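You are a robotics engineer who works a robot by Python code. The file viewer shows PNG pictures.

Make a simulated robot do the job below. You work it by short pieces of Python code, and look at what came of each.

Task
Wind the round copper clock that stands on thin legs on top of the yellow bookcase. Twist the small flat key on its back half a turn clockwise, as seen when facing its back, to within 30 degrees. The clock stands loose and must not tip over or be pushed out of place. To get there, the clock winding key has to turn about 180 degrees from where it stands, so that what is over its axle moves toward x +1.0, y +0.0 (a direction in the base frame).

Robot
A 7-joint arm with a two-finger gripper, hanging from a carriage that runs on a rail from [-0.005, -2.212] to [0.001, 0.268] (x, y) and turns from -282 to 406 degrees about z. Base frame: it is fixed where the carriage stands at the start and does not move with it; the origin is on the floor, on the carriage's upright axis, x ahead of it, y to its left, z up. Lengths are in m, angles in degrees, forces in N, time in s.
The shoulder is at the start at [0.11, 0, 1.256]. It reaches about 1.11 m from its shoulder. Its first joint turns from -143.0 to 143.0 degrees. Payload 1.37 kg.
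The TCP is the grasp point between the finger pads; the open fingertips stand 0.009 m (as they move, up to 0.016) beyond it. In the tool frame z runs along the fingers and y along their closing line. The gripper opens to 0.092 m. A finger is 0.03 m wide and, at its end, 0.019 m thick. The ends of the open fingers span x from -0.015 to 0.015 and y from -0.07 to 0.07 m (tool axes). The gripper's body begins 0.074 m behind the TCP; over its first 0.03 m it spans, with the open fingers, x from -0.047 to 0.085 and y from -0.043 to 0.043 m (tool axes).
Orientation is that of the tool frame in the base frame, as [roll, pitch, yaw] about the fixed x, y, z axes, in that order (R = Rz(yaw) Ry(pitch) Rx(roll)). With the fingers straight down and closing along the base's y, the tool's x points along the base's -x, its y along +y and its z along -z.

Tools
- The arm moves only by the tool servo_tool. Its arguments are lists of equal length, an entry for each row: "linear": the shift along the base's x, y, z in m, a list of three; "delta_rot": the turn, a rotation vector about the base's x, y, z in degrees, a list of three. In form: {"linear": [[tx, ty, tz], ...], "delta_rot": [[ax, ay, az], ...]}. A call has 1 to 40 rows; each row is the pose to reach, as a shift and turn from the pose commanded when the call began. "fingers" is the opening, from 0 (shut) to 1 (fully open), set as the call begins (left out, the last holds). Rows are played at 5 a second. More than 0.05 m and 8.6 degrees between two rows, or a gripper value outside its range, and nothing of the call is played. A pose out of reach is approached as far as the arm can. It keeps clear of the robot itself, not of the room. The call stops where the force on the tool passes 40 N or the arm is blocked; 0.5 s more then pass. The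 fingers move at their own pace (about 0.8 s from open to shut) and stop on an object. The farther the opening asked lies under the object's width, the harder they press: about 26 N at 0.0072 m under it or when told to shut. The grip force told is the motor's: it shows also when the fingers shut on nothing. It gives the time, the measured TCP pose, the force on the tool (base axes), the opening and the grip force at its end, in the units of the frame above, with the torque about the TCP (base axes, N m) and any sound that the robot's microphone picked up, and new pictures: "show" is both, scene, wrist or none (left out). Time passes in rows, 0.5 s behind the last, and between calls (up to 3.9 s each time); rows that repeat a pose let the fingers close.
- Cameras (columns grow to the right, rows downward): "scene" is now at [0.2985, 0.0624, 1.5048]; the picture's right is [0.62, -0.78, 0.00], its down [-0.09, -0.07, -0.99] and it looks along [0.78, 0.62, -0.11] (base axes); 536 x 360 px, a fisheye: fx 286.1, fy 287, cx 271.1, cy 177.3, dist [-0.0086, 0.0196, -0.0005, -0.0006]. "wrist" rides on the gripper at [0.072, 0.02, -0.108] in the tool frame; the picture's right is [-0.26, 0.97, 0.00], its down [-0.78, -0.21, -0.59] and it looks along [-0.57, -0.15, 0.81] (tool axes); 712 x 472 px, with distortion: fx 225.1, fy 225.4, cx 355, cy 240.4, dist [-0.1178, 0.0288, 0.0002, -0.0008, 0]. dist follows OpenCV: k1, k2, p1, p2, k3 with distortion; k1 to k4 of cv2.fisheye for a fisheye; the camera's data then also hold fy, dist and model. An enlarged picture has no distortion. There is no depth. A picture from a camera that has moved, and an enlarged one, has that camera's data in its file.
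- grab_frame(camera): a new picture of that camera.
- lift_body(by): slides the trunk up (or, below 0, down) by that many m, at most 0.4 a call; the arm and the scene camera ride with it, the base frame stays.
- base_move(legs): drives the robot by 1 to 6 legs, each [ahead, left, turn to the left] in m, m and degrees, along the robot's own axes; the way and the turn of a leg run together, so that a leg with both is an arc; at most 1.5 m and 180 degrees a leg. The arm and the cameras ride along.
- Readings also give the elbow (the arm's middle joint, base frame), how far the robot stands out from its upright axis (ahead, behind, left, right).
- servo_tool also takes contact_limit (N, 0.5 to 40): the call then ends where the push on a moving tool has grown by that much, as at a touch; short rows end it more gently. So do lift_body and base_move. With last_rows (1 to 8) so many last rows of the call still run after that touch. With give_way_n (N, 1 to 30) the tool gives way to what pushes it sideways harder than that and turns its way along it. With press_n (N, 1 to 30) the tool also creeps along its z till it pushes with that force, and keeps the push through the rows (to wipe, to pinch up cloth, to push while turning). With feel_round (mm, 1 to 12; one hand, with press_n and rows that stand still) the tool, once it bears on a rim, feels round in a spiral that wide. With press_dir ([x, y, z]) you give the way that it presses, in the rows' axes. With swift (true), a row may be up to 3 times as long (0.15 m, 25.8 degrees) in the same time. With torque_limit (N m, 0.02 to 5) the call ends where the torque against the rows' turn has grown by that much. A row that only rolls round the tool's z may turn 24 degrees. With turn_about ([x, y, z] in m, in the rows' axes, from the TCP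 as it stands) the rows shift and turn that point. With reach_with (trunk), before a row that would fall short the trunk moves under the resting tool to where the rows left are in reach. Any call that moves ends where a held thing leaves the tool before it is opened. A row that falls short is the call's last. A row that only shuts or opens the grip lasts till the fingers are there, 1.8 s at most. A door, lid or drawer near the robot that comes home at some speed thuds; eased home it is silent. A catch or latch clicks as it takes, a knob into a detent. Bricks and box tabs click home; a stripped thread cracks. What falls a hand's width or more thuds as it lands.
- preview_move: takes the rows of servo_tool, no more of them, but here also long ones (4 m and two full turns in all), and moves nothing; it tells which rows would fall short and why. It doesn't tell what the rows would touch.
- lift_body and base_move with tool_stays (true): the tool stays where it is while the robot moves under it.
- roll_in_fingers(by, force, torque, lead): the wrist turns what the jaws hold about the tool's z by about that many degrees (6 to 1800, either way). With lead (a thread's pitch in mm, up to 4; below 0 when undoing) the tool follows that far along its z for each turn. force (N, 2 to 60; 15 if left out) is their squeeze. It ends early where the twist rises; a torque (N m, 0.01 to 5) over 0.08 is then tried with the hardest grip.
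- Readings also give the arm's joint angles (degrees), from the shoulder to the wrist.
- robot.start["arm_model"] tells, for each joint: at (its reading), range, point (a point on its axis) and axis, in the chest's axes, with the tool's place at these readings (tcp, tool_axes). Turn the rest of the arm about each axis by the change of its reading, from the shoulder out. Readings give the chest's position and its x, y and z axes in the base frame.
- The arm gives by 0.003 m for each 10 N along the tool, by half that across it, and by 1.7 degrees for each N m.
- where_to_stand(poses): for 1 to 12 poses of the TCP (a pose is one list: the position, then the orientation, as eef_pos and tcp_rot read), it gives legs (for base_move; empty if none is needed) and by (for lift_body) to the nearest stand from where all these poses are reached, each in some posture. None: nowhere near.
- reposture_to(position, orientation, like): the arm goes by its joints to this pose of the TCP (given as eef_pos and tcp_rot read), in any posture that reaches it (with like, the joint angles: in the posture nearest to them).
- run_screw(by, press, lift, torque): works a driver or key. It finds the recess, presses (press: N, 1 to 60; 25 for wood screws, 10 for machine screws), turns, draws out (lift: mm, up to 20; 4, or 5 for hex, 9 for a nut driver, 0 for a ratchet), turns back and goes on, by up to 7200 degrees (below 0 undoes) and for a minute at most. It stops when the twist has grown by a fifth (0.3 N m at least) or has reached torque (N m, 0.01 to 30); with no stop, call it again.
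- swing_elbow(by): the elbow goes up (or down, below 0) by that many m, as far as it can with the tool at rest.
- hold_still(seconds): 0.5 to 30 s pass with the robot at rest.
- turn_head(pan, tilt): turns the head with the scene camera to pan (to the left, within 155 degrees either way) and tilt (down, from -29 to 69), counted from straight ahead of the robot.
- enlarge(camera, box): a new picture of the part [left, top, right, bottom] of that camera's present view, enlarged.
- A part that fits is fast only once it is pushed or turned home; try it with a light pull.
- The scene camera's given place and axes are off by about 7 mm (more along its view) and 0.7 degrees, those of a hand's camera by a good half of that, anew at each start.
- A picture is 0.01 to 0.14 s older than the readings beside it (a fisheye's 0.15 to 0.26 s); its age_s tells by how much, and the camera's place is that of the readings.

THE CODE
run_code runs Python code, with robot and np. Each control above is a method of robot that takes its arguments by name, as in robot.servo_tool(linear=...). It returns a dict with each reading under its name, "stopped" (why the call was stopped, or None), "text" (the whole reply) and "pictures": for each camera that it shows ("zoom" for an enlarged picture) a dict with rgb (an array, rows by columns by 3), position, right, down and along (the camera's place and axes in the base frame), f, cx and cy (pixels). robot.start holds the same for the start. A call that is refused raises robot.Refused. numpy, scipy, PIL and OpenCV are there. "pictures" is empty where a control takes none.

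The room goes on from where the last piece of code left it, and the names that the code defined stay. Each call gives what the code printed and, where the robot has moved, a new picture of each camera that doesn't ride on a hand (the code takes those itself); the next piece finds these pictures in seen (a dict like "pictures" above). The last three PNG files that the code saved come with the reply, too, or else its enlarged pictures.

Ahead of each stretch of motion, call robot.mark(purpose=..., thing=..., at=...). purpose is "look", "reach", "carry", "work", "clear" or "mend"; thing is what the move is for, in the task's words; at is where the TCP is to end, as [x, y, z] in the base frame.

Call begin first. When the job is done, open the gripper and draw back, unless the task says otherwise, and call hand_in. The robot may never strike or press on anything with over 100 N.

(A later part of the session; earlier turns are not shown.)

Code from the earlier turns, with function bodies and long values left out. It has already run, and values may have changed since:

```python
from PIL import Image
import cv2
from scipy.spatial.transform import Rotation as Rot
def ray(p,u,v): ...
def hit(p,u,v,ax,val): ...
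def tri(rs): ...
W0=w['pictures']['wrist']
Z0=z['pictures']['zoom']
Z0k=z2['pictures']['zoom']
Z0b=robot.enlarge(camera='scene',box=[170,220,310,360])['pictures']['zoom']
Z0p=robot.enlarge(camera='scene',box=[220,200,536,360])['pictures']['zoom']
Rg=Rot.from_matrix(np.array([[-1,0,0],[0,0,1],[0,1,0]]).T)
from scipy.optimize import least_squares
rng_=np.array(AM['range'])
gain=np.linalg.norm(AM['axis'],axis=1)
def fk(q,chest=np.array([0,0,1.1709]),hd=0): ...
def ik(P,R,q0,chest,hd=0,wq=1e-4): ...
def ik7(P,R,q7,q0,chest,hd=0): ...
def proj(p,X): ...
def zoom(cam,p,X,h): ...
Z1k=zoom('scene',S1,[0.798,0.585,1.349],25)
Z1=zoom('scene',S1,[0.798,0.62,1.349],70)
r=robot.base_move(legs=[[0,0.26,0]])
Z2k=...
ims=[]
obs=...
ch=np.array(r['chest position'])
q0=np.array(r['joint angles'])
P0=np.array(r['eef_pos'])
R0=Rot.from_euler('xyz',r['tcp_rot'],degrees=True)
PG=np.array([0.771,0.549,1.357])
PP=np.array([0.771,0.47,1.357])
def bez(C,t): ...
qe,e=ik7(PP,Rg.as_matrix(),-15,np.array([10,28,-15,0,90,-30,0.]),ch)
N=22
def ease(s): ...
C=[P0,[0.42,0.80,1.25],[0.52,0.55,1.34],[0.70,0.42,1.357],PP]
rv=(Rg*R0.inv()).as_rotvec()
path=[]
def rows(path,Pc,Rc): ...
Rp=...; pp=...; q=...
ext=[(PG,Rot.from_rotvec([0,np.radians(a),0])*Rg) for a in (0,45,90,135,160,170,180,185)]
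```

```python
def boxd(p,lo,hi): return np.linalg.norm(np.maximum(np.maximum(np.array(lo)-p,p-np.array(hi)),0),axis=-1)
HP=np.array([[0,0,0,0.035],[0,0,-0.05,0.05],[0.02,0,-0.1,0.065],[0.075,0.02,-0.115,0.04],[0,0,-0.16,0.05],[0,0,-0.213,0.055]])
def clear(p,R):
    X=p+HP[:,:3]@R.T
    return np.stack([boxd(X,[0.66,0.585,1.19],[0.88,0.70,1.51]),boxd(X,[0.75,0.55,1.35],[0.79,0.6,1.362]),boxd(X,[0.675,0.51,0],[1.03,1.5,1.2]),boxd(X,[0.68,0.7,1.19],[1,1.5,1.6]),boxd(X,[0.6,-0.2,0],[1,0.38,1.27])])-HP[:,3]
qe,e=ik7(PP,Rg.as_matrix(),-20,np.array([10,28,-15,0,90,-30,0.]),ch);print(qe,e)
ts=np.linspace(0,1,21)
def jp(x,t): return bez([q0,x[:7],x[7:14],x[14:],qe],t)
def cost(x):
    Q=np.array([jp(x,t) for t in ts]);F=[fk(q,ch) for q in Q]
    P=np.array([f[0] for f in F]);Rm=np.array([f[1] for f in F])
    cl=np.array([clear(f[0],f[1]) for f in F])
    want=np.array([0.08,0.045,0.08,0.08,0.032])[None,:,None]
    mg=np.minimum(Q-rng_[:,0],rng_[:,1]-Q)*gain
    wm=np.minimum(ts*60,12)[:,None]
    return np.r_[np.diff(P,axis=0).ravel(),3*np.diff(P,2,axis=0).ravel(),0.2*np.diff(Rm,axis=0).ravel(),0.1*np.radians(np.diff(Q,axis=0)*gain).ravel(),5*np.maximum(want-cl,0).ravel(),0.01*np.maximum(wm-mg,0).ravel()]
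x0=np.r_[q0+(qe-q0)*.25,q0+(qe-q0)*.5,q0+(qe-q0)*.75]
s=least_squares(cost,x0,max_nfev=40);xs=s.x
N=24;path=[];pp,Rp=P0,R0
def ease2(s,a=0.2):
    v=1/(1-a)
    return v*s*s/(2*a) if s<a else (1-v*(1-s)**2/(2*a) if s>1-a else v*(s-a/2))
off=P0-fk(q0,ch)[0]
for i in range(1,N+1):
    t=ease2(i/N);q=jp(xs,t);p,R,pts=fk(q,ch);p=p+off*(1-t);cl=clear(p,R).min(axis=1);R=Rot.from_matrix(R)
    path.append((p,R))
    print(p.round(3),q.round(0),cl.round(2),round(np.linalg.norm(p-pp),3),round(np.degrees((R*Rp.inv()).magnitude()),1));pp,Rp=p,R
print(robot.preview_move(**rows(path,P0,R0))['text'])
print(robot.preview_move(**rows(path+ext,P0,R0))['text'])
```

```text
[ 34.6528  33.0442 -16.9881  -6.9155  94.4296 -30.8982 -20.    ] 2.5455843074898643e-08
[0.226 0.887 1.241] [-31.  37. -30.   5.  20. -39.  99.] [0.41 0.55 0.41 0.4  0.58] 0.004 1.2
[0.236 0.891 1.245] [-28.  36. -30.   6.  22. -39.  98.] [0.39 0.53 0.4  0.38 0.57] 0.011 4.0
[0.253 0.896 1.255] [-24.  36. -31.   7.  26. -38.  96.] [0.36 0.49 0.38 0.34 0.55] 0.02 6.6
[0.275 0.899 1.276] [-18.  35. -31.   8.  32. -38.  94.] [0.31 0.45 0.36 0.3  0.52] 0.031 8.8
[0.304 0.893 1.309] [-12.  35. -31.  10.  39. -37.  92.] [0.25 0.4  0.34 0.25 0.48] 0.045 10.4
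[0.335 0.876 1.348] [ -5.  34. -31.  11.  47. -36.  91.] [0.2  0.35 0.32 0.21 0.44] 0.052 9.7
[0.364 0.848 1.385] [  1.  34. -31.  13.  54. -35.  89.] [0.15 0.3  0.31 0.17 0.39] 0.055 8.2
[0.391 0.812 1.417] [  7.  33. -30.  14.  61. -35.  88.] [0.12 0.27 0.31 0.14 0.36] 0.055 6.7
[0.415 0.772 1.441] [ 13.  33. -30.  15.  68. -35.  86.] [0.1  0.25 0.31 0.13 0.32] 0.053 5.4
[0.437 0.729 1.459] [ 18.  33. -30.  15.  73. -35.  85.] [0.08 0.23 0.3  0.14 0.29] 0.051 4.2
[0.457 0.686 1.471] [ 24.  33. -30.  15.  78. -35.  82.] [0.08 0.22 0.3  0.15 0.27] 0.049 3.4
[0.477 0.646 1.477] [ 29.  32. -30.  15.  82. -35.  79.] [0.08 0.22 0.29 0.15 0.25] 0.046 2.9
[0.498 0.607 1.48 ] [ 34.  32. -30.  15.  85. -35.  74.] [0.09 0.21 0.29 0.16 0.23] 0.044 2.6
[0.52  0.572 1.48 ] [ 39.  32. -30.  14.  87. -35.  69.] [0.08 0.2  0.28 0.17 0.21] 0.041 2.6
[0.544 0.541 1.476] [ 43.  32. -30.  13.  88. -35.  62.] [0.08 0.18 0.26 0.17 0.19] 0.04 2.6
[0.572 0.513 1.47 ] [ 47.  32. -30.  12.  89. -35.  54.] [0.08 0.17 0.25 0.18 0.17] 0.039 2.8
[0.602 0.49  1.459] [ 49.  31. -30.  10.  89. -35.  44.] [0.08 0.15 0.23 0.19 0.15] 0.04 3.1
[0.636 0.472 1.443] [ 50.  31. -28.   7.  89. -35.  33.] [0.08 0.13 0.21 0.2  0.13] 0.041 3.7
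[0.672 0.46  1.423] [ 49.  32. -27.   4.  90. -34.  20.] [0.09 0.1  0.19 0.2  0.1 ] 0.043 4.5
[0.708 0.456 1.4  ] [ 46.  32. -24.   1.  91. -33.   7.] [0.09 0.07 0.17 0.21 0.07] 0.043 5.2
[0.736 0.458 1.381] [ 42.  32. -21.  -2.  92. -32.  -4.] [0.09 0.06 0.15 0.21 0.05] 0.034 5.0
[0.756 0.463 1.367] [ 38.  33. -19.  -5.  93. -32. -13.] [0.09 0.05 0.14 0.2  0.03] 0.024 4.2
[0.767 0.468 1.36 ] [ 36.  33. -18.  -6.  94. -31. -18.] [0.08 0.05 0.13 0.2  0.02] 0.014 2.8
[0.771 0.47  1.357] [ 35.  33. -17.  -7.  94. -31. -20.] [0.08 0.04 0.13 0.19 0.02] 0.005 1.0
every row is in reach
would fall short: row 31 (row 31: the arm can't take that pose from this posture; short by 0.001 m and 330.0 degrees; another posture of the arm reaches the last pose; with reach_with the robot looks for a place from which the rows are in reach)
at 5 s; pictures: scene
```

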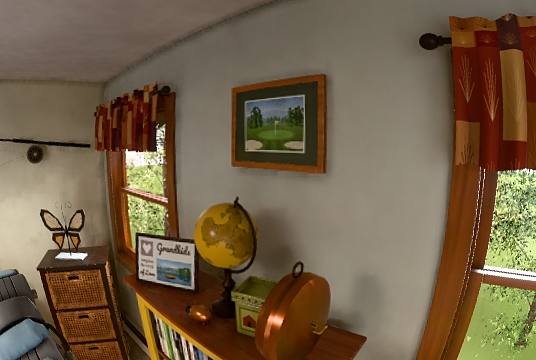

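```python
def rows(path,Pc,Rc):
    lin=[];dr=[];prev=np.zeros(3)
    for p,R in path:
        v=(R*Rc.inv()).as_rotvec(degrees=True);n=np.linalg.norm(v)
        if n>1e-6:
            v2=v-360*v/n
            if np.linalg.norm(v2-prev)<np.linalg.norm(v-prev): v=v2
        prev=v;lin.append([float(a) for a in p-Pc]);dr.append([float(a) for a in v])
    return dict(linear=lin,delta_rot=dr)
def cost2(x):
    Q=np.array([jp(x,t) for t in ts]);F=[fk(q,ch) for q in Q]
    P=np.array([f[0] for f in F]);Rm=np.array([f[1] for f in F])
    cl=np.array([clear(f[0],f[1]) for f in F])
    want=np.array([0.08,0.045,0.08,0.08,0.02])[None,:,None]
    mg=np.minimum(Q-rng_[:,0],rng_[:,1]-Q)*gain
    wm=np.minimum(ts*50,8)[:,None]
    return np.r_[2*np.diff(P,axis=0).ravel(),6*np.diff(P,2,axis=0).ravel(),0.3*np.diff(Rm,axis=0).ravel(),0.1*np.radians(np.diff(Q,axis=0)*gain).ravel(),5*np.maximum(want-cl,0).ravel(),0.02*np.maximum(wm-mg,0).ravel(),2*np.maximum(P[:,2]-1.39,0)]
xs2=least_squares(cost2,xs,max_nfev=40).x
tt=np.linspace(0,1,201);F=[fk(jp(xs2,t),ch) for t in tt]
ds=[max(np.linalg.norm(a[0]-b[0])/0.05,np.degrees(Rot.from_matrix(a[1]@b[1].T).magnitude())/8.6) for a,b in zip(F[:-1],F[1:])]
cs=np.r_[0,np.cumsum(ds)];N=int(np.ceil(cs[-1]/0.8/0.92));print(N)
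path=[];pp,Rp=P0,R0
for i in range(1,N+1):
    t=np.interp(ease2(i/N)*cs[-1],cs,tt);q=jp(xs2,t);p,R,pts=fk(q,ch);p=p+off*(1-t);cl=clear(p,R).min(axis=1);R=Rot.from_matrix(R)
    path.append((p,R))
    print(p.round(3),q.round(0),cl.round(2),R.as_matrix()[:,2].round(2),round(np.linalg.norm(p-pp),3),round(np.degrees((R*Rp.inv()).magnitude()),1));pp,Rp=p,R
print(robot.preview_move(**rows(path+ext,P0,R0))['text'])
```

```text
25
[0.225 0.886 1.24 ] [-31.  37. -30.   5.  20. -39.  99.] [0.42 0.55 0.41 0.4  0.58] [-0.01  0.01 -1.  ] 0.002 0.6
[0.232 0.887 1.241] [-29.  36. -30.   5.  22. -39.  98.] [0.4  0.53 0.4  0.38 0.57] [-0.04  0.03 -1.  ] 0.007 2.3
[0.243 0.889 1.244] [-26.  36. -31.   6.  24. -39.  97.] [0.38 0.51 0.39 0.36 0.56] [-0.09  0.08 -0.99] 0.012 3.8
[0.259 0.889 1.253] [-22.  36. -31.   7.  28. -38.  96.] [0.35 0.48 0.37 0.33 0.54] [-0.15  0.14 -0.98] 0.018 5.4
[0.28  0.886 1.269] [-16.  35. -32.   8.  33. -38.  94.] [0.3  0.44 0.35 0.3  0.51] [-0.23  0.23 -0.95] 0.027 6.9
[0.306 0.877 1.293] [-10.  35. -32.   9.  39. -37.  92.] [0.25 0.39 0.33 0.25 0.48] [-0.3   0.32 -0.9 ] 0.037 7.7
[0.335 0.859 1.322] [ -4.  35. -32.  10.  45. -37.  90.] [0.2  0.35 0.31 0.21 0.44] [-0.36  0.42 -0.83] 0.044 7.3
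[0.361 0.834 1.348] [  2.  35. -32.  11.  51. -36.  89.] [0.16 0.31 0.3  0.18 0.4 ] [-0.4   0.49 -0.78] 0.045 5.9
[0.386 0.805 1.372] [  8.  35. -32.  12.  57. -36.  87.] [0.13 0.28 0.29 0.15 0.37] [-0.42  0.55 -0.73] 0.045 4.8
[0.408 0.772 1.391] [ 14.  35. -32.  13.  62. -36.  86.] [0.11 0.25 0.28 0.13 0.33] [-0.43  0.59 -0.68] 0.045 3.9
[0.43  0.736 1.405] [ 19.  34. -33.  13.  67. -37.  83.] [0.09 0.24 0.28 0.13 0.31] [-0.44  0.62 -0.65] 0.045 3.2
[0.451 0.697 1.415] [ 25.  34. -33.  13.  71. -37.  80.] [0.07 0.22 0.27 0.14 0.28] [-0.44  0.65 -0.63] 0.045 2.7
[0.472 0.659 1.421] [ 31.  35. -33.  13.  75. -37.  76.] [0.07 0.21 0.26 0.15 0.25] [-0.43  0.67 -0.61] 0.045 2.4
[0.494 0.62  1.424] [ 36.  34. -33.  13.  78. -37.  71.] [0.07 0.2  0.25 0.15 0.22] [-0.43  0.69 -0.59] 0.045 2.2
[0.518 0.582 1.423] [ 42.  34. -33.  12.  81. -37.  64.] [0.08 0.18 0.24 0.16 0.19] [-0.42  0.71 -0.56] 0.045 2.4
[0.545 0.547 1.419] [ 46.  34. -33.  10.  82. -37.  56.] [0.07 0.16 0.22 0.17 0.16] [-0.41  0.75 -0.52] 0.045 3.0
[0.576 0.515 1.412] [ 50.  34. -32.   8.  84. -36.  45.] [0.07 0.14 0.2  0.18 0.13] [-0.4   0.79 -0.47] 0.045 4.1
[0.61  0.488 1.402] [ 52.  34. -31.   6.  85. -36.  33.] [0.07 0.12 0.18 0.19 0.11] [-0.37  0.84 -0.4 ] 0.045 5.6
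[0.648 0.469 1.39 ] [ 51.  34. -29.   3.  86. -35.  19.] [0.08 0.1  0.16 0.2  0.09] [-0.33  0.9  -0.3 ] 0.044 7.2
[0.685 0.46  1.38 ] [ 48.  34. -26.  -0.  88. -34.   7.] [0.09 0.08 0.15 0.21 0.07] [-0.26  0.95 -0.2 ] 0.04 7.7
[0.717 0.459 1.371] [ 44.  33. -23.  -3.  90. -33.  -4.] [0.09 0.06 0.14 0.21 0.05] [-0.18  0.98 -0.12] 0.033 6.9
[0.741 0.462 1.365] [ 40.  33. -21.  -5.  92. -32. -11.] [0.09 0.05 0.14 0.2  0.04] [-0.1   0.99 -0.06] 0.025 5.4
[0.758 0.466 1.361] [ 37.  33. -19.  -6.  93. -31. -16.] [0.08 0.05 0.13 0.2  0.03] [-0.05  1.   -0.03] 0.018 3.8
[0.768 0.469 1.358] [ 35.  33. -17.  -7.  94. -31. -19.] [0.08 0.05 0.13 0.2  0.02] [-0.01  1.   -0.01] 0.011 2.3
[0.771 0.47  1.357] [ 35.  33. -17.  -7.  94. -31. -20.] [0.08 0.04 0.13 0.19 0.02] [0. 1. 0.] 0.004 0.8
every row is in reach
at 5 s; pictures: scene
```

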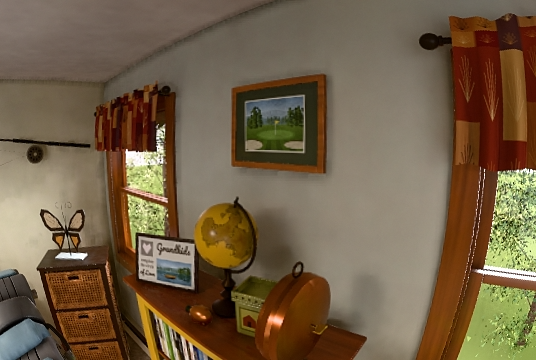

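```python
robot.mark(purpose='reach',thing='clock winding key',at=[float(a) for a in PG])
r=robot.servo_tool(**rows(path,P0,R0),fingers=0.35,show='both');print(r['text'])
rA=r;WA=robot.grab_frame(camera='wrist')['pictures']['wrist'];SA=r['pictures']['scene']
KC=np.array([0.771,0.558,1.357])
WAk=zoom('wrist',WA,KC,45)
SAk=zoom('scene',SA,[0.771,0.52,1.357],40) if proj(SA,[0.771,0.52,1.357])[1]<320 else robot.enlarge(camera='scene',box=[295,280,395,360])['pictures']['zoom']
print(proj(WAk,KC),WAk['rgb'].shape)
for n,p in zip('abc',(WA,WAk,SAk)): Image.fromarray(p['rgb']).save(n+'.png')
```

```text
t: 10.8
eef_pos: [0.7719, 0.4715, 1.3552]
tcp_rot: [89.9, -0.3, -180.0]
force: [-0.8, 0.2, 0.0]
moment: [0.01, -0.01, -0.02]
opening: 0.0334
grip_force: 2.4
joint angles: [39.9, 26.3, -22.2, 6.5, 81.4, -29.6, 17.9]
elbow: [0.5596, 0.1571, 1.2894]
joints allow a turn about the tool's z of: [180.0, -200.0]
trunk travel left (down, up): [-0.568, 0.013]
robot x, y, heading: [0.0028, 0.2595, -0.1]
stands out: [0.834, 0.14, 0.228, 0.19]
chest position: [0.0011, 0.2594, 1.4099]
chest axes: [[1.0, 0.0001, -0.0001], [-0.0001, 1.0, 0.0], [0.0001, 0.0, 1.0]]
head pan, tilt: [38.5, 6.4]
[358.8136 245.9986] (475, 712, 3)
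at 11 s; pictures: scene, a.png, b.png, c.png
```

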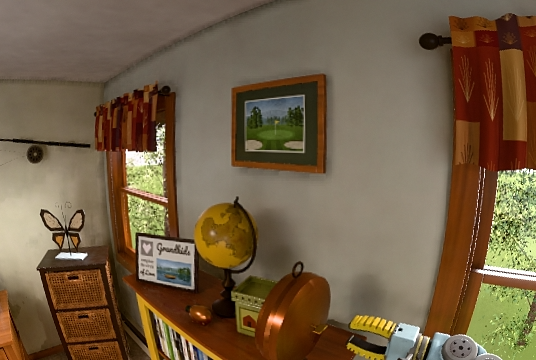

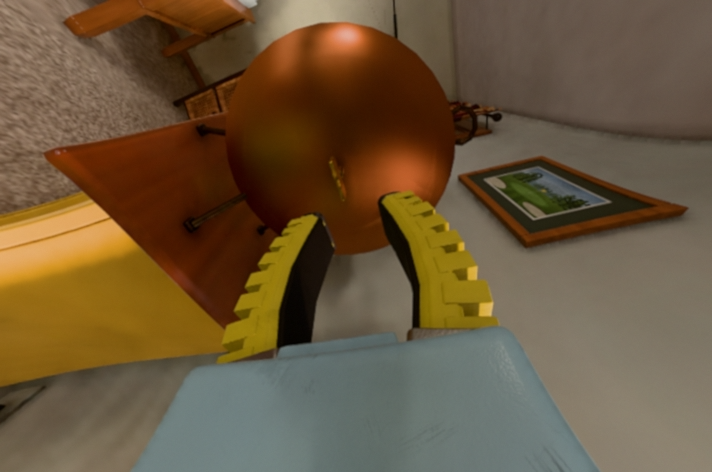

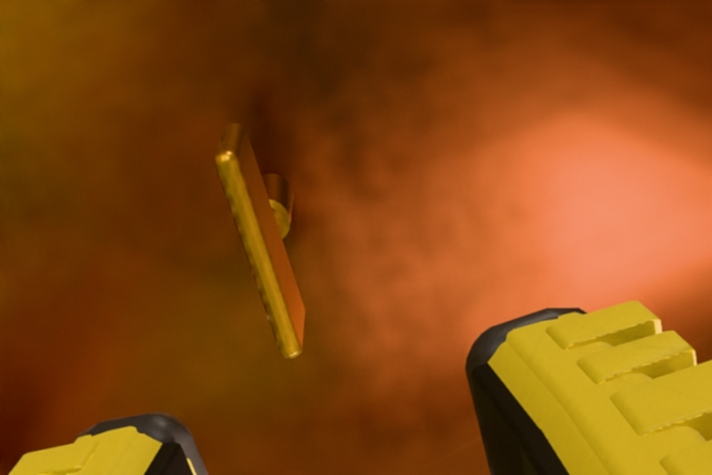

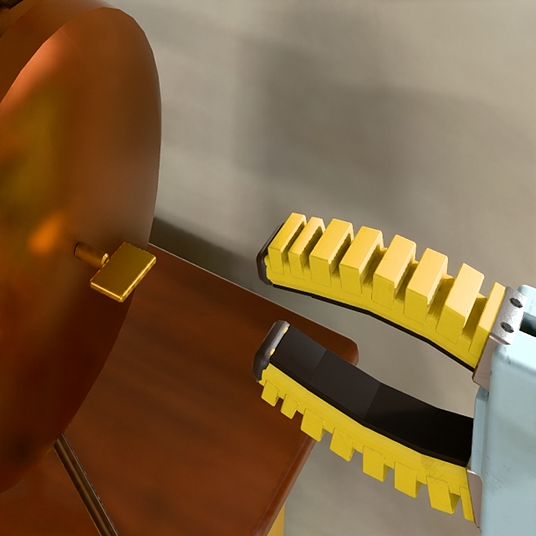

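```python
PA=np.array(r['eef_pos']);RA=Rot.from_euler('xyz',r['tcp_rot'],degrees=True)
print('wrist edge',hit(WAk,224,157,1,0.5505),hit(WAk,292,355,1,0.5505))
print('tri',tri([ray(WAk,224,157),ray(Z2k,294,366)]),tri([ray(WAk,292,355),ray(Z2k,351,297)]))
SAf=zoom('scene',SA,PA+[0,0.0,0],16)
WAf=robot.enlarge(camera='wrist',box=[285,150,435,270])['pictures']['zoom']
WAg=robot.enlarge(camera='wrist',box=[200,170,520,380])['pictures']['zoom']
def overlay(p,pts,lines=(),sc=2):
    im=cv2.resize(p['rgb'],None,fx=sc,fy=sc,interpolation=cv2.INTER_CUBIC).copy()
    uv=[(proj(p,X)+0.5)*sc-0.5 for X in pts]
    for a in uv: cv2.circle(im,(int(round(a[0])),int(round(a[1]))),2,(0,255,255),-1)
    for i,j in lines: cv2.line(im,tuple(np.round(uv[i]).astype(int).tolist()),tuple(np.round(uv[j]).astype(int).tolist()),(0,255,255),1,cv2.LINE_AA)
    return im
h=r['opening']/2
fp=[PA+RA.apply([x,y,z]) for y in (-h,h) for x,z in ((-.015,-.02),(-.015,.015),(.015,.015),(.015,-.02))]
for n,p in zip('abc',(SAf,WAf,WAg)): Image.fromarray(overlay(p,fp,[(0,1),(1,2),(2,3),(4,5),(5,6),(6,7)])).save(n+'.png')
print({k:v for k,v in WAk.items() if k!='rgb'})
```

```text
wrist edge [0.748  0.5505 1.3405] [0.7846 0.5505 1.3407]
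tri (array([0.7538, 0.5531, 1.3458]), [0.00769449920213257, 0.007694499202132634]) (array([0.7918, 0.5553, 1.3446]), [0.006736451062515598, 0.006736451062515936])
{'position': array([0.6992, 0.3618, 1.3757]), 'right': array([0.2673, 0.0017, 0.9636]), 'down': array([ 0.7803, -0.5871, -0.2155]), 'along': array([ 0.5654,  0.8095, -0.1583]), 'f': 1143.8, 'cx': 350.3, 'cy': 557.6, 'age_s': 0.043}
at 11 s; pictures: a.png, b.png, c.png
```

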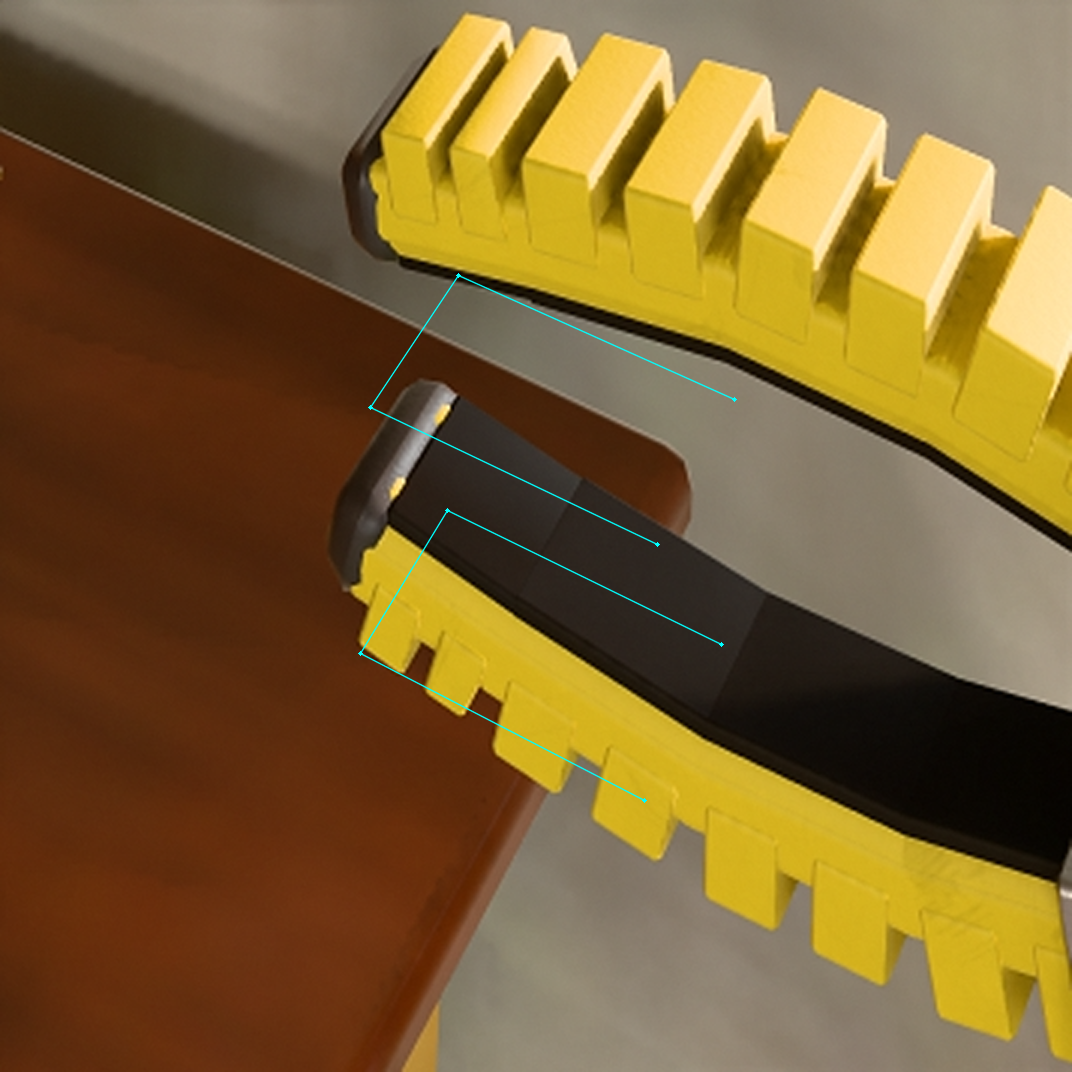

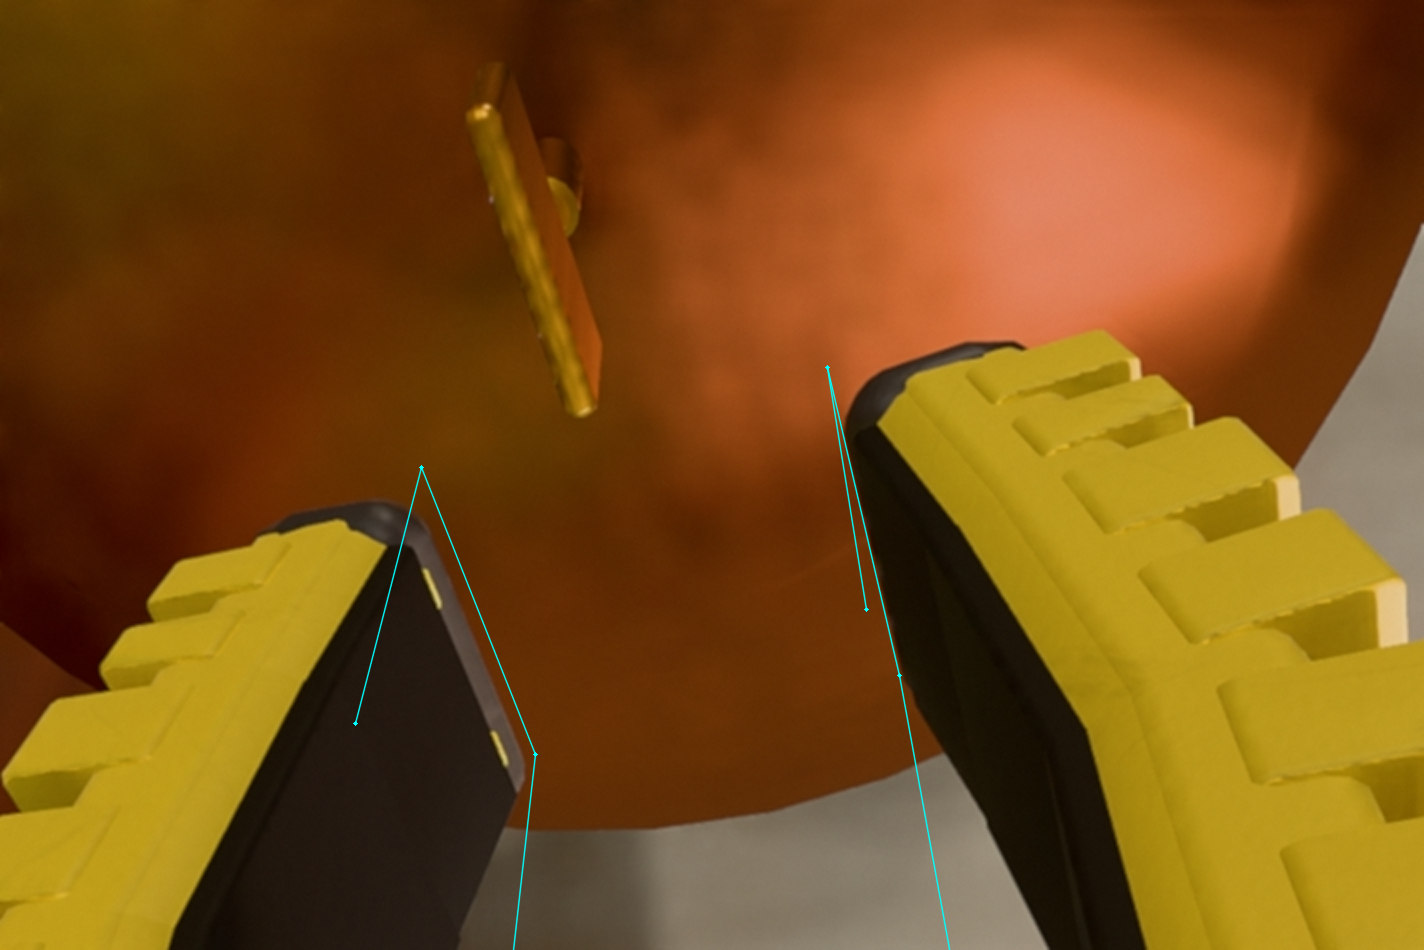

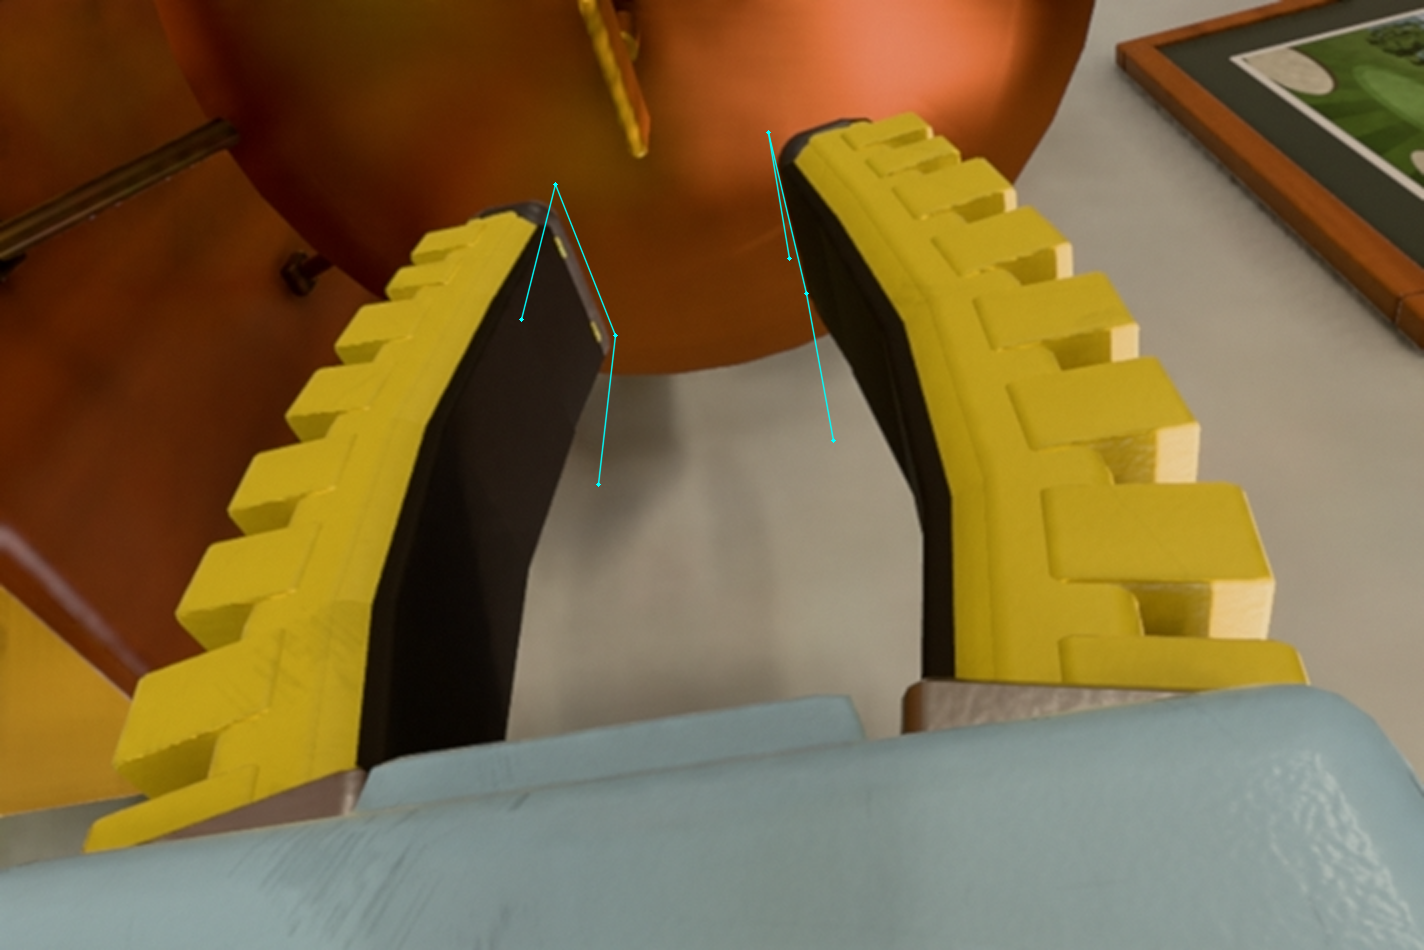

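```python
def pose(r): return np.array(r['eef_pos']),Rot.from_euler('xyz',r['tcp_rot'],degrees=True)
def h2(u,v): return ((u+.5)/2-.5,(v+.5)/2-.5)
def c5(c,u,v): return (c[0]-80+(u+.5)/5-.5,c[1]-60+(v+.5)/5-.5)
def projc(p,X,e):
    d=np.array(X)-p['position'];c=np.array([d@p['right'],d@p['down'],d@p['along']])
    c=Rot.from_rotvec(e[3:6]).apply(c-e[:3])
    return np.array([p['f']*c[0]/c[2]+p['cx'],p['f']*c[1]/c[2]+p['cy']])
# finger observations: (feature, sx, sy, cam, picture, uv, pose)
FO=[]
pA=(PA,RA)
def add(f,sx,sy,cam,p,uv,ps=pA): FO.append((f,sx,sy,cam,p,h2(*uv),ps))
add(0,1,-1,0,SAf,(397,487));add(0,-1,-1,0,SAf,(442,414));add(0,1,-1,1,WAf,(432,588));add(0,-1,-1,1,WAf,(499,748))
for i,(a,b,c) in enumerate(zip([(428,141),(487,155),(589,177),(690,206),(812,254),(923,305)],[(508,22),(568,35),(667,50),(766,76),(884,115),(992,163)],[(404,672),(463,715),(558,793),(659,859),(776,930),(885,985)])):
    add(i+1,1,1,0,SAf,a);add(i+1,-1,1,0,SAf,b);add(i+1,1,-1,0,SAf,c)
for i,a in enumerate([(1139,358),(1191,404),(1297,475),(1404,581)]): add(i+1,1,1,1,WAf,a)
add(5,1,1,1,WAg,(1137,323));add(6,1,1,1,WAg,(1198,424))
for i,a in enumerate([(148,606),(101,668),(3,777)]): add(i+1,1,-1,1,WAf,a)
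for i,a in enumerate([(286,415),(228,511),(176,613)]): add(i+4,1,-1,1,WAg,a)
# key observations: (sx, depth 0 outer/1 inner, sz, cam, picture, uv)
c0,c1,c2=(272,255),(272,290),(282,315)
KO=[(-1,0,0,0,Z0k,c5(c0,301,379)),(1,0,0,0,Z0k,c5(c0,670,288)),(-1,1,0,0,Z0k,c5(c0,139,340)),
    (-1,0,0,0,Z1k,c5(c1,314,449)),(1,0,0,0,Z1k,c5(c1,657,246)),(-1,1,0,0,Z1k,c5(c1,151,370)),
    (-1,0,0,0,Z2k,c5(c2,457,556)),(1,0,0,0,Z2k,c5(c2,744,205)),(-1,1,0,0,Z2k,c5(c2,184,418)),
    (-1,0,0,1,WAf,h2(482,116)),(1,0,0,1,WAf,h2(583,412)),(-1,1,0,1,WAf,h2(494,66)),(1,1,1,1,WAf,h2(603,352))]
def keypt(k,sx,d,sz): return k[:3]+Rot.from_rotvec(k[3:6]).apply([sx*k[6],d*k[7],sz*0.0015])
def BA(verbose=True):
    def f(x):
        E=(x[:6],x[6:12]);k=x[12:20];Fp=x[20:].reshape(-1,3);o=[]
        for fi,sx,sy,cam,p,uv,(P,R) in FO:
            X=P+R.apply(Fp[fi]*[sx,sy,1]);o+=list((projc(p,X,E[cam])-uv)/p['f']*np.linalg.norm(X-p['position'])/0.0004)
        for sx,d,sz,cam,p,uv in KO:
            X=keypt(k,sx,d,sz);o+=list((projc(p,X,E[cam])-uv)/p['f']*np.linalg.norm(X-p['position'])/(0.0015 if (p is Z0k or p is Z1k) else 0.0005))
        o+=list(x[:3]/[.005,.005,.008])+list(x[3:6]/np.radians(.7))+list(x[6:9]/[.003,.003,.004])+list(x[9:12]/np.radians(.4))
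        o+=[(Fp[0,2]-0.011)/0.002]
        return np.array(o)
    x0=np.r_[np.zeros(12),0.768,0.55,1.342,0,0,0,0.018,0.016,np.array([[0.01,0.017,0.011]]+[[0.015,0.035,-0.01*i] for i in range(6)]).ravel()]
    s=least_squares(f,x0,x_scale=0.001);x=s.x;sd=np.sqrt(np.diag(np.linalg.inv(s.jac.T@s.jac)))
    print('rms',np.sqrt(np.mean(s.fun**2)),'max',np.abs(s.fun).max())
    print('scene',x[:3],np.degrees(x[3:6]));print('wrist',x[6:9],np.degrees(x[9:12]))
    print('key outer centre',x[12:15],'+-',sd[12:15],'rot',np.degrees(x[15:18]),'+-',np.degrees(sd[15:18]),'size',x[18:20]);print(x[20:].reshape(-1,3))
    return x
xb=BA()
```

```text
rms 0.4206955088951405 max 1.8114328171052634
scene [ 0.0034  0.0078 -0.0038] [ 0.7213  0.1791 -0.1728]
wrist [-0.0001 -0.0012  0.0072] [-0.1419  0.1549 -0.236 ]
key outer centre [0.7645 0.5446 1.3419] +- [0.0005 0.0017 0.0004] rot [ 0.2162 -0.0792  0.0785] +- [1.4014 0.7528 0.9031] size [0.0172 0.0165]
[[ 0.0079  0.0171  0.0098]
 [ 0.0144  0.0365  0.0057]
 [ 0.0143  0.0381 -0.0019]
 [ 0.0149  0.0413 -0.0142]
 [ 0.0148  0.0432 -0.0263]
 [ 0.015   0.0441 -0.0403]
 [ 0.015   0.0436 -0.0526]]
at 11 s; pictures: none, as the robot has not moved
```

```python
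PG=np.array([0.7645,0.543,1.342])
robot.mark(purpose='reach',thing='clock winding key',at=[float(a) for a in PG])
r=robot.swing_elbow(by=0.14);print(r['text'])
Pc,Rc=pose(r)
n=6
path=[]
for i in range(1,n+1):
    t=ease(i/n)
    path.append((bez([Pc,[PG[0],0.50,PG[2]],PG],t),Rot.from_rotvec((Rg*Rc.inv()).as_rotvec()*t)*Rc))
pv=robot.preview_move(**rows(path+[(PG,Rot.from_rotvec([0,np.radians(a),0])*Rg) for a in (60,120,180,188)],Pc,Rc))['text'];print(pv)
if r['stopped'] is None and np.linalg.norm(Pc-PA)<0.01:
    r=robot.servo_tool(**rows(path,Pc,Rc),show='both');print(r['text'])
    rB=r;PB,RB=pose(r)
    WBf=robot.enlarge(camera='wrist',box=[285,165,435,285])['pictures']['zoom']
    SBf=zoom('scene',r['pictures']['scene'],PB+[0,0.0,0.017],16)
    for n_,p in zip('ab',(SBf,WBf)): Image.fromarray(overlay(p,[])).save(n_+'.png')
```

```text
t: 12.7
eef_pos: [0.7719, 0.4714, 1.3557]
tcp_rot: [89.8, -0.2, 180.0]
force: [0.0, -0.1, 0.3]
moment: [0.0, 0.01, 0.03]
opening: 0.0334
grip_force: 2.2
joint angles: [47.0, 37.5, -28.1, -6.4, 109.7, -29.0, -11.9]
elbow: [0.5581, 0.1565, 1.4019]
out of reach, approached as far as the arm can: row 1
trunk travel left (down, up): [-0.568, 0.013]
robot x, y, heading: [0.0028, 0.2595, -0.1]
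stands out: [0.831, 0.14, 0.228, 0.222]
chest position: [0.0012, 0.2594, 1.41]
chest axes: [[1.0, -0.0001, 0.0], [0.0001, 1.0, 0.0], [0.0, 0.0, 1.0]]
head pan, tilt: [38.5, 6.4]
every row is in reach
t: 15.0
eef_pos: [0.764, 0.5401, 1.3426]
tcp_rot: [90.0, 0.1, -180.0]
force: [-0.8, -0.2, 0.2]
moment: [-0.01, 0.01, 0.01]
opening: 0.0334
grip_force: 2.7
joint angles: [45.0, 31.7, -29.5, -0.4, 94.0, -25.3, 1.0]
elbow: [0.559, 0.1905, 1.3396]
joints allow a turn about the tool's z of: [180.0, -200.0]
trunk travel left (down, up): [-0.568, 0.013]
robot x, y, heading: [0.0028, 0.2595, -0.1]
stands out: [0.817, 0.14, 0.298, 0.203]
chest position: [0.0006, 0.2591, 1.4067]
chest axes: [[1.0, 0.0, 0.0], [0.0, 1.0, 0.0], [0.0, 0.0, 1.0]]
head pan, tilt: [38.5, 6.4]
at 15 s; pictures: scene, a.png, b.png
```

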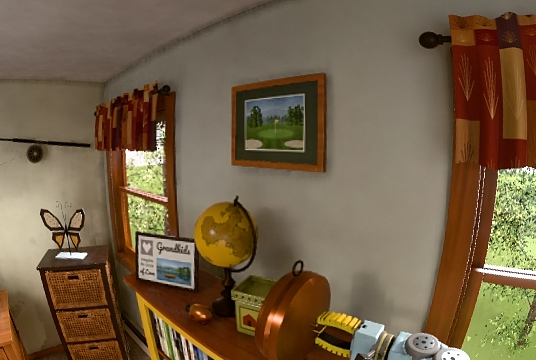

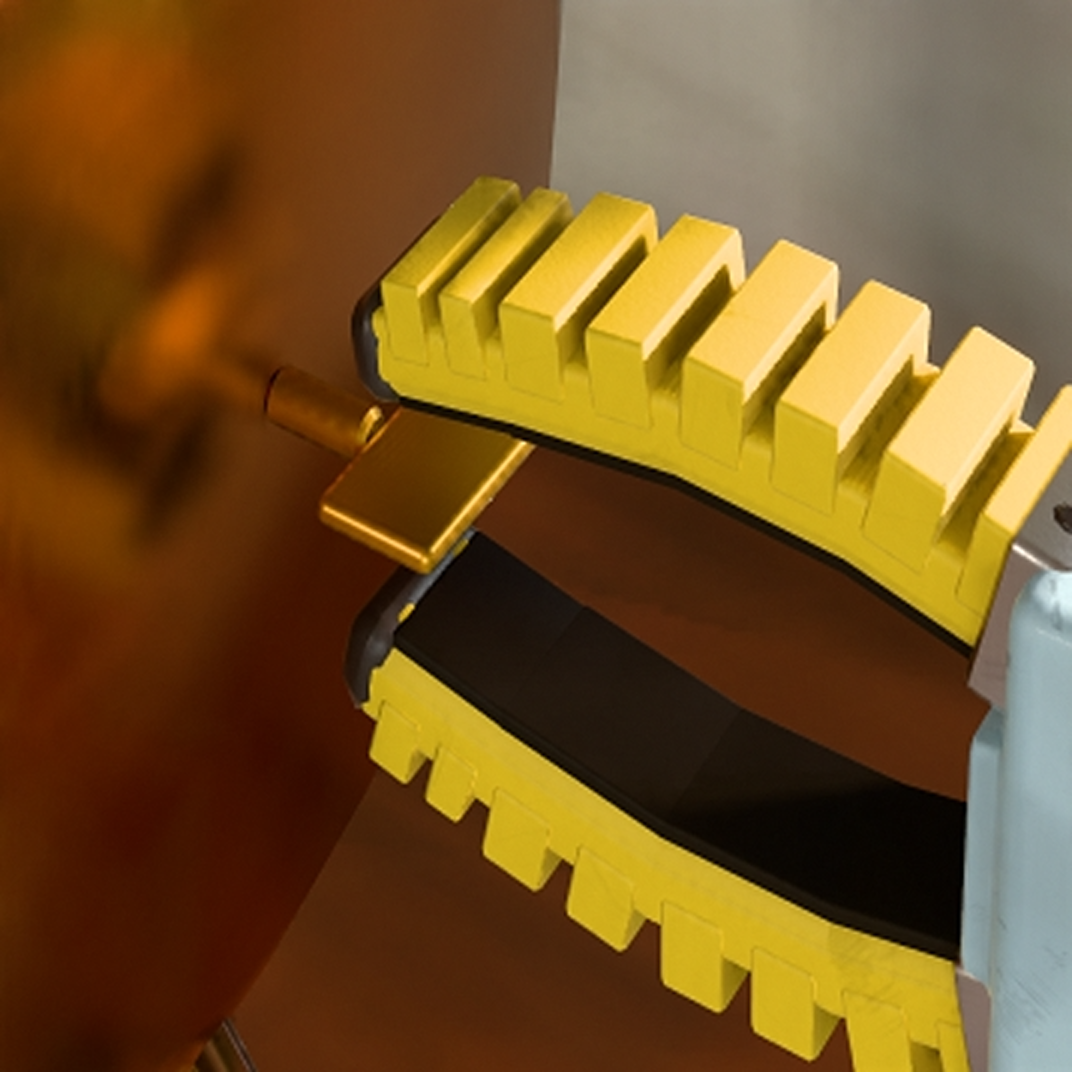

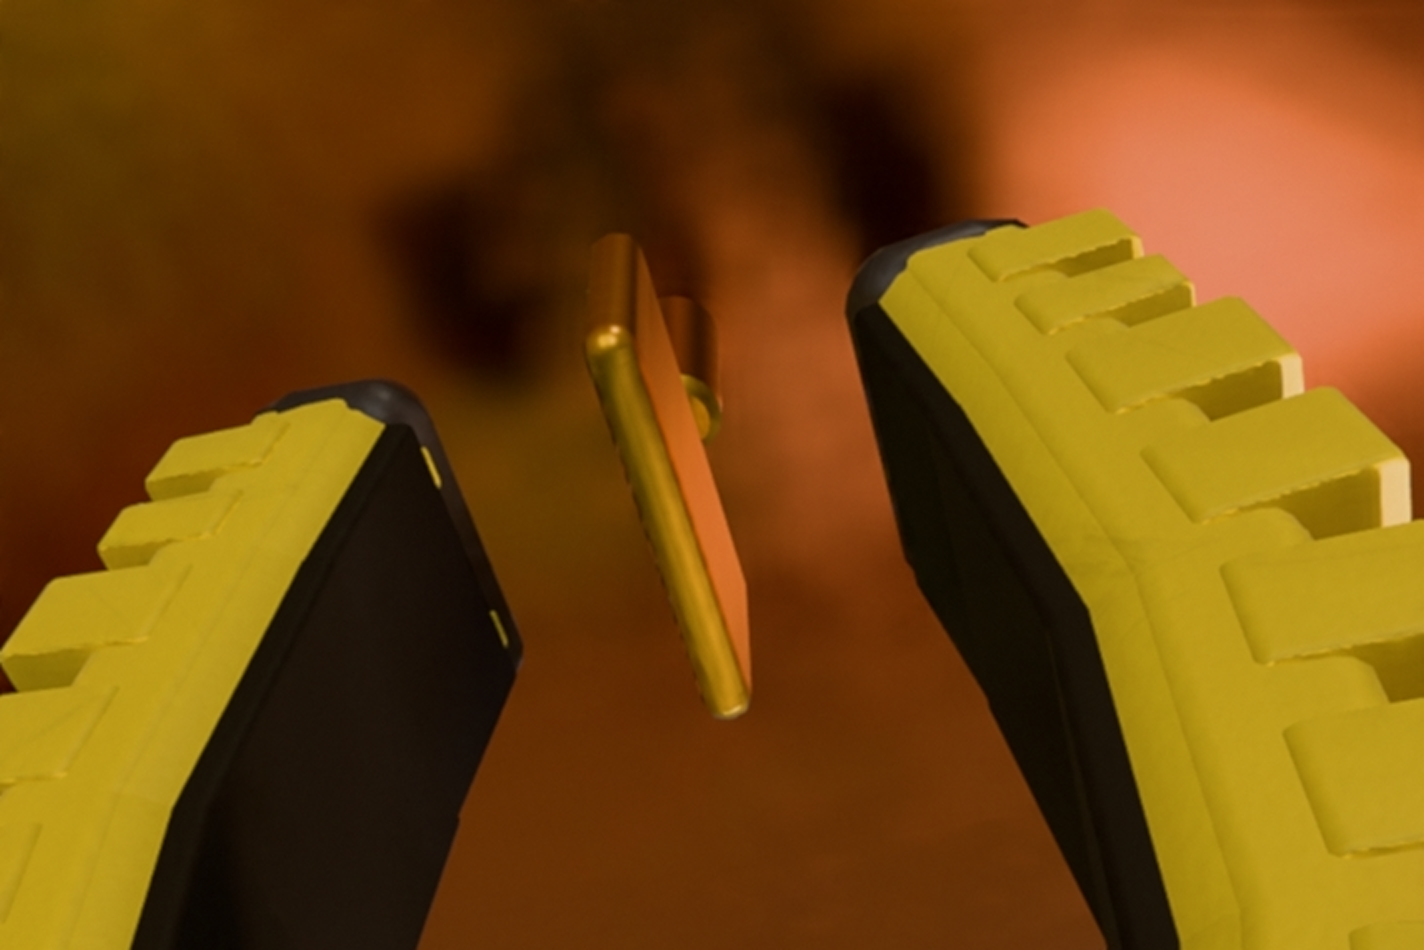

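```python
pB=(PB,RB)
add(0,1,-1,0,SBf,(406,612),pB);add(0,-1,-1,0,SBf,(460,546),pB);add(0,1,-1,1,WBf,(431,467),pB);add(0,-1,-1,1,WBf,(499,628),pB)
for i,(a,b,c) in enumerate(zip([(420,290),(470,300),(556,320),(643,346),(743,386),(837,431)],[(518,185),(568,195),(654,208),(739,230),(837,265),(928,304)],[(405,783),(458,823),(537,892),(624,951),(722,1012),(812,1061)])):
    add(i+1,1,1,0,SBf,a,pB);add(i+1,-1,1,0,SBf,b,pB);add(i+1,1,-1,0,SBf,c,pB)
KO+=[(-1,0,0,0,SBf,h2(425,566)),(-1,1,0,0,SBf,h2(320,514)),(-1,0,0,1,WBf,h2(607,346)),(1,0,0,1,WBf,h2(733,716)),(-1,1,0,1,WBf,h2(613,234)),(1,1,1,1,WBf,h2(747,585))]
xb=BA()
print('key in tool frame',RB.inv().apply(xb[12:15]-PB))
KOall=list(KO);KO=[k for k in KOall if k[4] is SBf or k[4] is WBf];x2=BA();KO=KOall
print('key in tool frame (local only)',RB.inv().apply(x2[12:15]-PB))
```

```text
rms 1.3569157135917351 max 4.946052126155649
scene [0.0143 0.0247 0.006 ] [0.0228 0.8461 0.0069]
wrist [-0.     -0.0002  0.0112] [-0.5337  0.2668 -0.1874]
key outer centre [0.764  0.5418 1.3421] +- [0.0004 0.0017 0.0003] rot [ 0.3921 -0.518   1.1454] +- [1.0354 0.5772 0.7604] size [0.0166 0.0161]
[[ 0.0077  0.0165  0.0091]
 [ 0.0141  0.0351  0.0049]
 [ 0.014   0.0367 -0.0025]
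 [ 0.0145  0.0397 -0.0145]
 [ 0.0144  0.0415 -0.0263]
 [ 0.0146  0.0423 -0.0397]
 [ 0.0146  0.042  -0.0517]]
key in tool frame [-0.     -0.0005  0.0017]
rms 0.6372048307402473 max 3.6787503446113656
scene [0.0096 0.0184 0.0165] [ 0.9467  0.1213 -0.136 ]
wrist [-0.0001 -0.0012  0.0114] [-0.06    0.1622 -0.2536]
key outer centre [0.7635 0.5425 1.3427] +- [0.0011 0.002  0.0004] rot [ 1.1184 -0.0535  2.7856] +- [1.9452 0.9238 2.736 ] size [0.0166 0.0151]
[[ 0.0076  0.0164  0.009 ]
 [ 0.0138  0.0352  0.005 ]
 [ 0.0138  0.0368 -0.0023]
 [ 0.0143  0.0398 -0.0141]
 [ 0.0142  0.0417 -0.0258]
 [ 0.0144  0.0426 -0.0391]
 [ 0.0144  0.0422 -0.051 ]]
key in tool frame (local only) [0.0005 0.0001 0.0024]
at 15 s; pictures: none, as the robot has not moved
```

```python
g=robot.grab_frame(camera='wrist');print(g['text'])
for p,(P,R) in ((W0,pose(robot.start)),(WAf,pA),(WBf,pB),(g['pictures']['wrist'],pB)):
    print(p['position'],R.inv().apply(p['position']-P),R.inv().apply(p['along']),R.inv().apply(p['right']))
for p in (Z2k,SAf,SBf): print(p['position'],p['along'])
def BA2(KOs):
    def f(x):
        E=(x[:6],x[6:12]);k=x[12:20];Fp=x[20:41].reshape(-1,3);dA=x[41:44];dB=x[44:47];o=[]
        for fi,sx,sy,cam,p,uv,(P,R) in FO:
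            X=P+(dA if P is PA else dB)+R.apply(Fp[fi]*[sx,sy,1]);o+=list((projc(p,X,E[cam])-uv)/p['f']*np.linalg.norm(X-p['position'])/0.0003)
        for sx,d,sz,cam,p,uv in KOs:
            X=keypt(k,sx,d,sz);o+=list((projc(p,X,E[cam])-uv)/p['f']*np.linalg.norm(X-p['position'])/(0.001 if (p is Z0k or p is Z1k or p is Z2k) else 0.0004))
        o+=list(x[:3]/[.005,.005,.008])+list(x[3:6]/np.radians(.7))+list(x[6:9]/[.003,.003,.004])+list(x[9:12]/np.radians(.4))
        o+=[(Fp[0,2]-0.011)/0.002]+list(x[41:47]/0.001)
        return np.array(o)
    s=least_squares(f,np.r_[xb,np.zeros(6)],x_scale=0.001);x=s.x
    print('rms',np.sqrt(np.mean(s.fun**2)),'max',np.abs(s.fun).max())
    print('scene',x[:3],np.degrees(x[3:6]));print('wrist',x[6:9],np.degrees(x[9:12]))
    print('key',x[12:15],np.degrees(x[15:18]),x[18:20],'spot',x[20:23],'rib',x[38:41],'dA',x[41:44],'dB',x[44:47])
    print('key - TCP',x[12:15]-PB-x[44:47]);return x
x3=BA2(KO)
```

```text
taken
[0.1509 0.6468 1.1072] [ 0.0723  0.0211 -0.1075] [-0.5677 -0.1565  0.8082] [-0.2629  0.9648  0.0021]
[0.6992 0.3618 1.3757] [ 0.0728  0.0203 -0.1097] [-0.5662 -0.1568  0.8092] [-0.2623  0.965   0.0034]
[0.6924 0.4328 1.3625] [ 0.0716  0.02   -0.1073] [-0.5679 -0.1572  0.8079] [-0.2621  0.965   0.0035]
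[0.6924 0.4328 1.3625] [ 0.0716  0.02   -0.1073] [-0.5679 -0.1572  0.8079] [-0.2621  0.965   0.0035]
[0.2994 0.3212 1.7446] [ 0.7779  0.6185 -0.1107]
[0.2994 0.3219 1.744 ] [ 0.7779  0.6186 -0.1107]
[0.2995 0.3218 1.7409] [ 0.7779  0.6185 -0.1107]
rms 0.709045917000508 max 2.4751687223429135
scene [ 0.0026  0.0124 -0.0075] [0.2368 0.1132 0.0559]
wrist [ 0.     -0.0007  0.0057] [-0.3973 -0.0255 -0.2493]
key [0.7635 0.5433 1.3431] [ 0.4435 -0.4838  0.8066] [0.0172 0.0163] spot [0.008  0.0168 0.0098] rib [ 0.0153  0.0433 -0.0525] dA [-0.0008 -0.0018  0.0009] dB [ 0.0004  0.0015 -0.0002]
key - TCP [-0.0009  0.0017  0.0007]
at 15 s; pictures: none, as the robot has not moved
```

```python
d=np.array([-0.0007,0.0015,0.0003])
robot.mark(purpose='reach',thing='clock winding key',at=[float(a) for a in PB+d])
r=robot.servo_tool(linear=[list(d*0.6),list(d),list(d)],delta_rot=[[0,0,0]]*3,fingers=0,show='both');print(r['text'])
rC=r;PC,RC=pose(r)
WCf=robot.enlarge(camera='wrist',box=[285,165,435,285])['pictures']['zoom']
SCf=zoom('scene',r['pictures']['scene'],PB+[0,0.0,0.017],16)
SCc=robot.enlarge(camera='scene',box=[235,255,365,360])['pictures']['zoom']
for n_,p in zip('abc',(SCf,WCf,SCc)): Image.fromarray(overlay(p,[])).save(n_+'.png')
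print(robot.preview_move(linear=[[0,0,0]]*5,delta_rot=[[0,a,0] for a in (60,120,170,180,188)])['text'])
```

```text
t: 15.7
eef_pos: [0.7634, 0.5409, 1.3424]
tcp_rot: [90.2, 0.2, -180.0]
force: [0.7, -2.8, 1.0]
moment: [0.0, -0.02, 0.06]
opening: 0.0001
grip_force: 22.7
joint angles: [45.3, 31.7, -29.7, -0.4, 94.0, -25.3, 1.1]
elbow: [0.5553, 0.1894, 1.3409]
joints allow a turn about the tool's z of: [180.0, -200.0]
trunk travel left (down, up): [-0.568, 0.013]
robot x, y, heading: [0.0028, 0.2595, -0.1]
stands out: [0.816, 0.14, 0.297, 0.204]
chest position: [0.0006, 0.259, 1.4067]
chest axes: [[1.0, -0.0002, 0.0001], [0.0002, 1.0, -0.0002], [-0.0001, 0.0002, 1.0]]
head pan, tilt: [38.5, 6.4]
every row is in reach
at 16 s; pictures: scene, a.png, b.png, c.png
```

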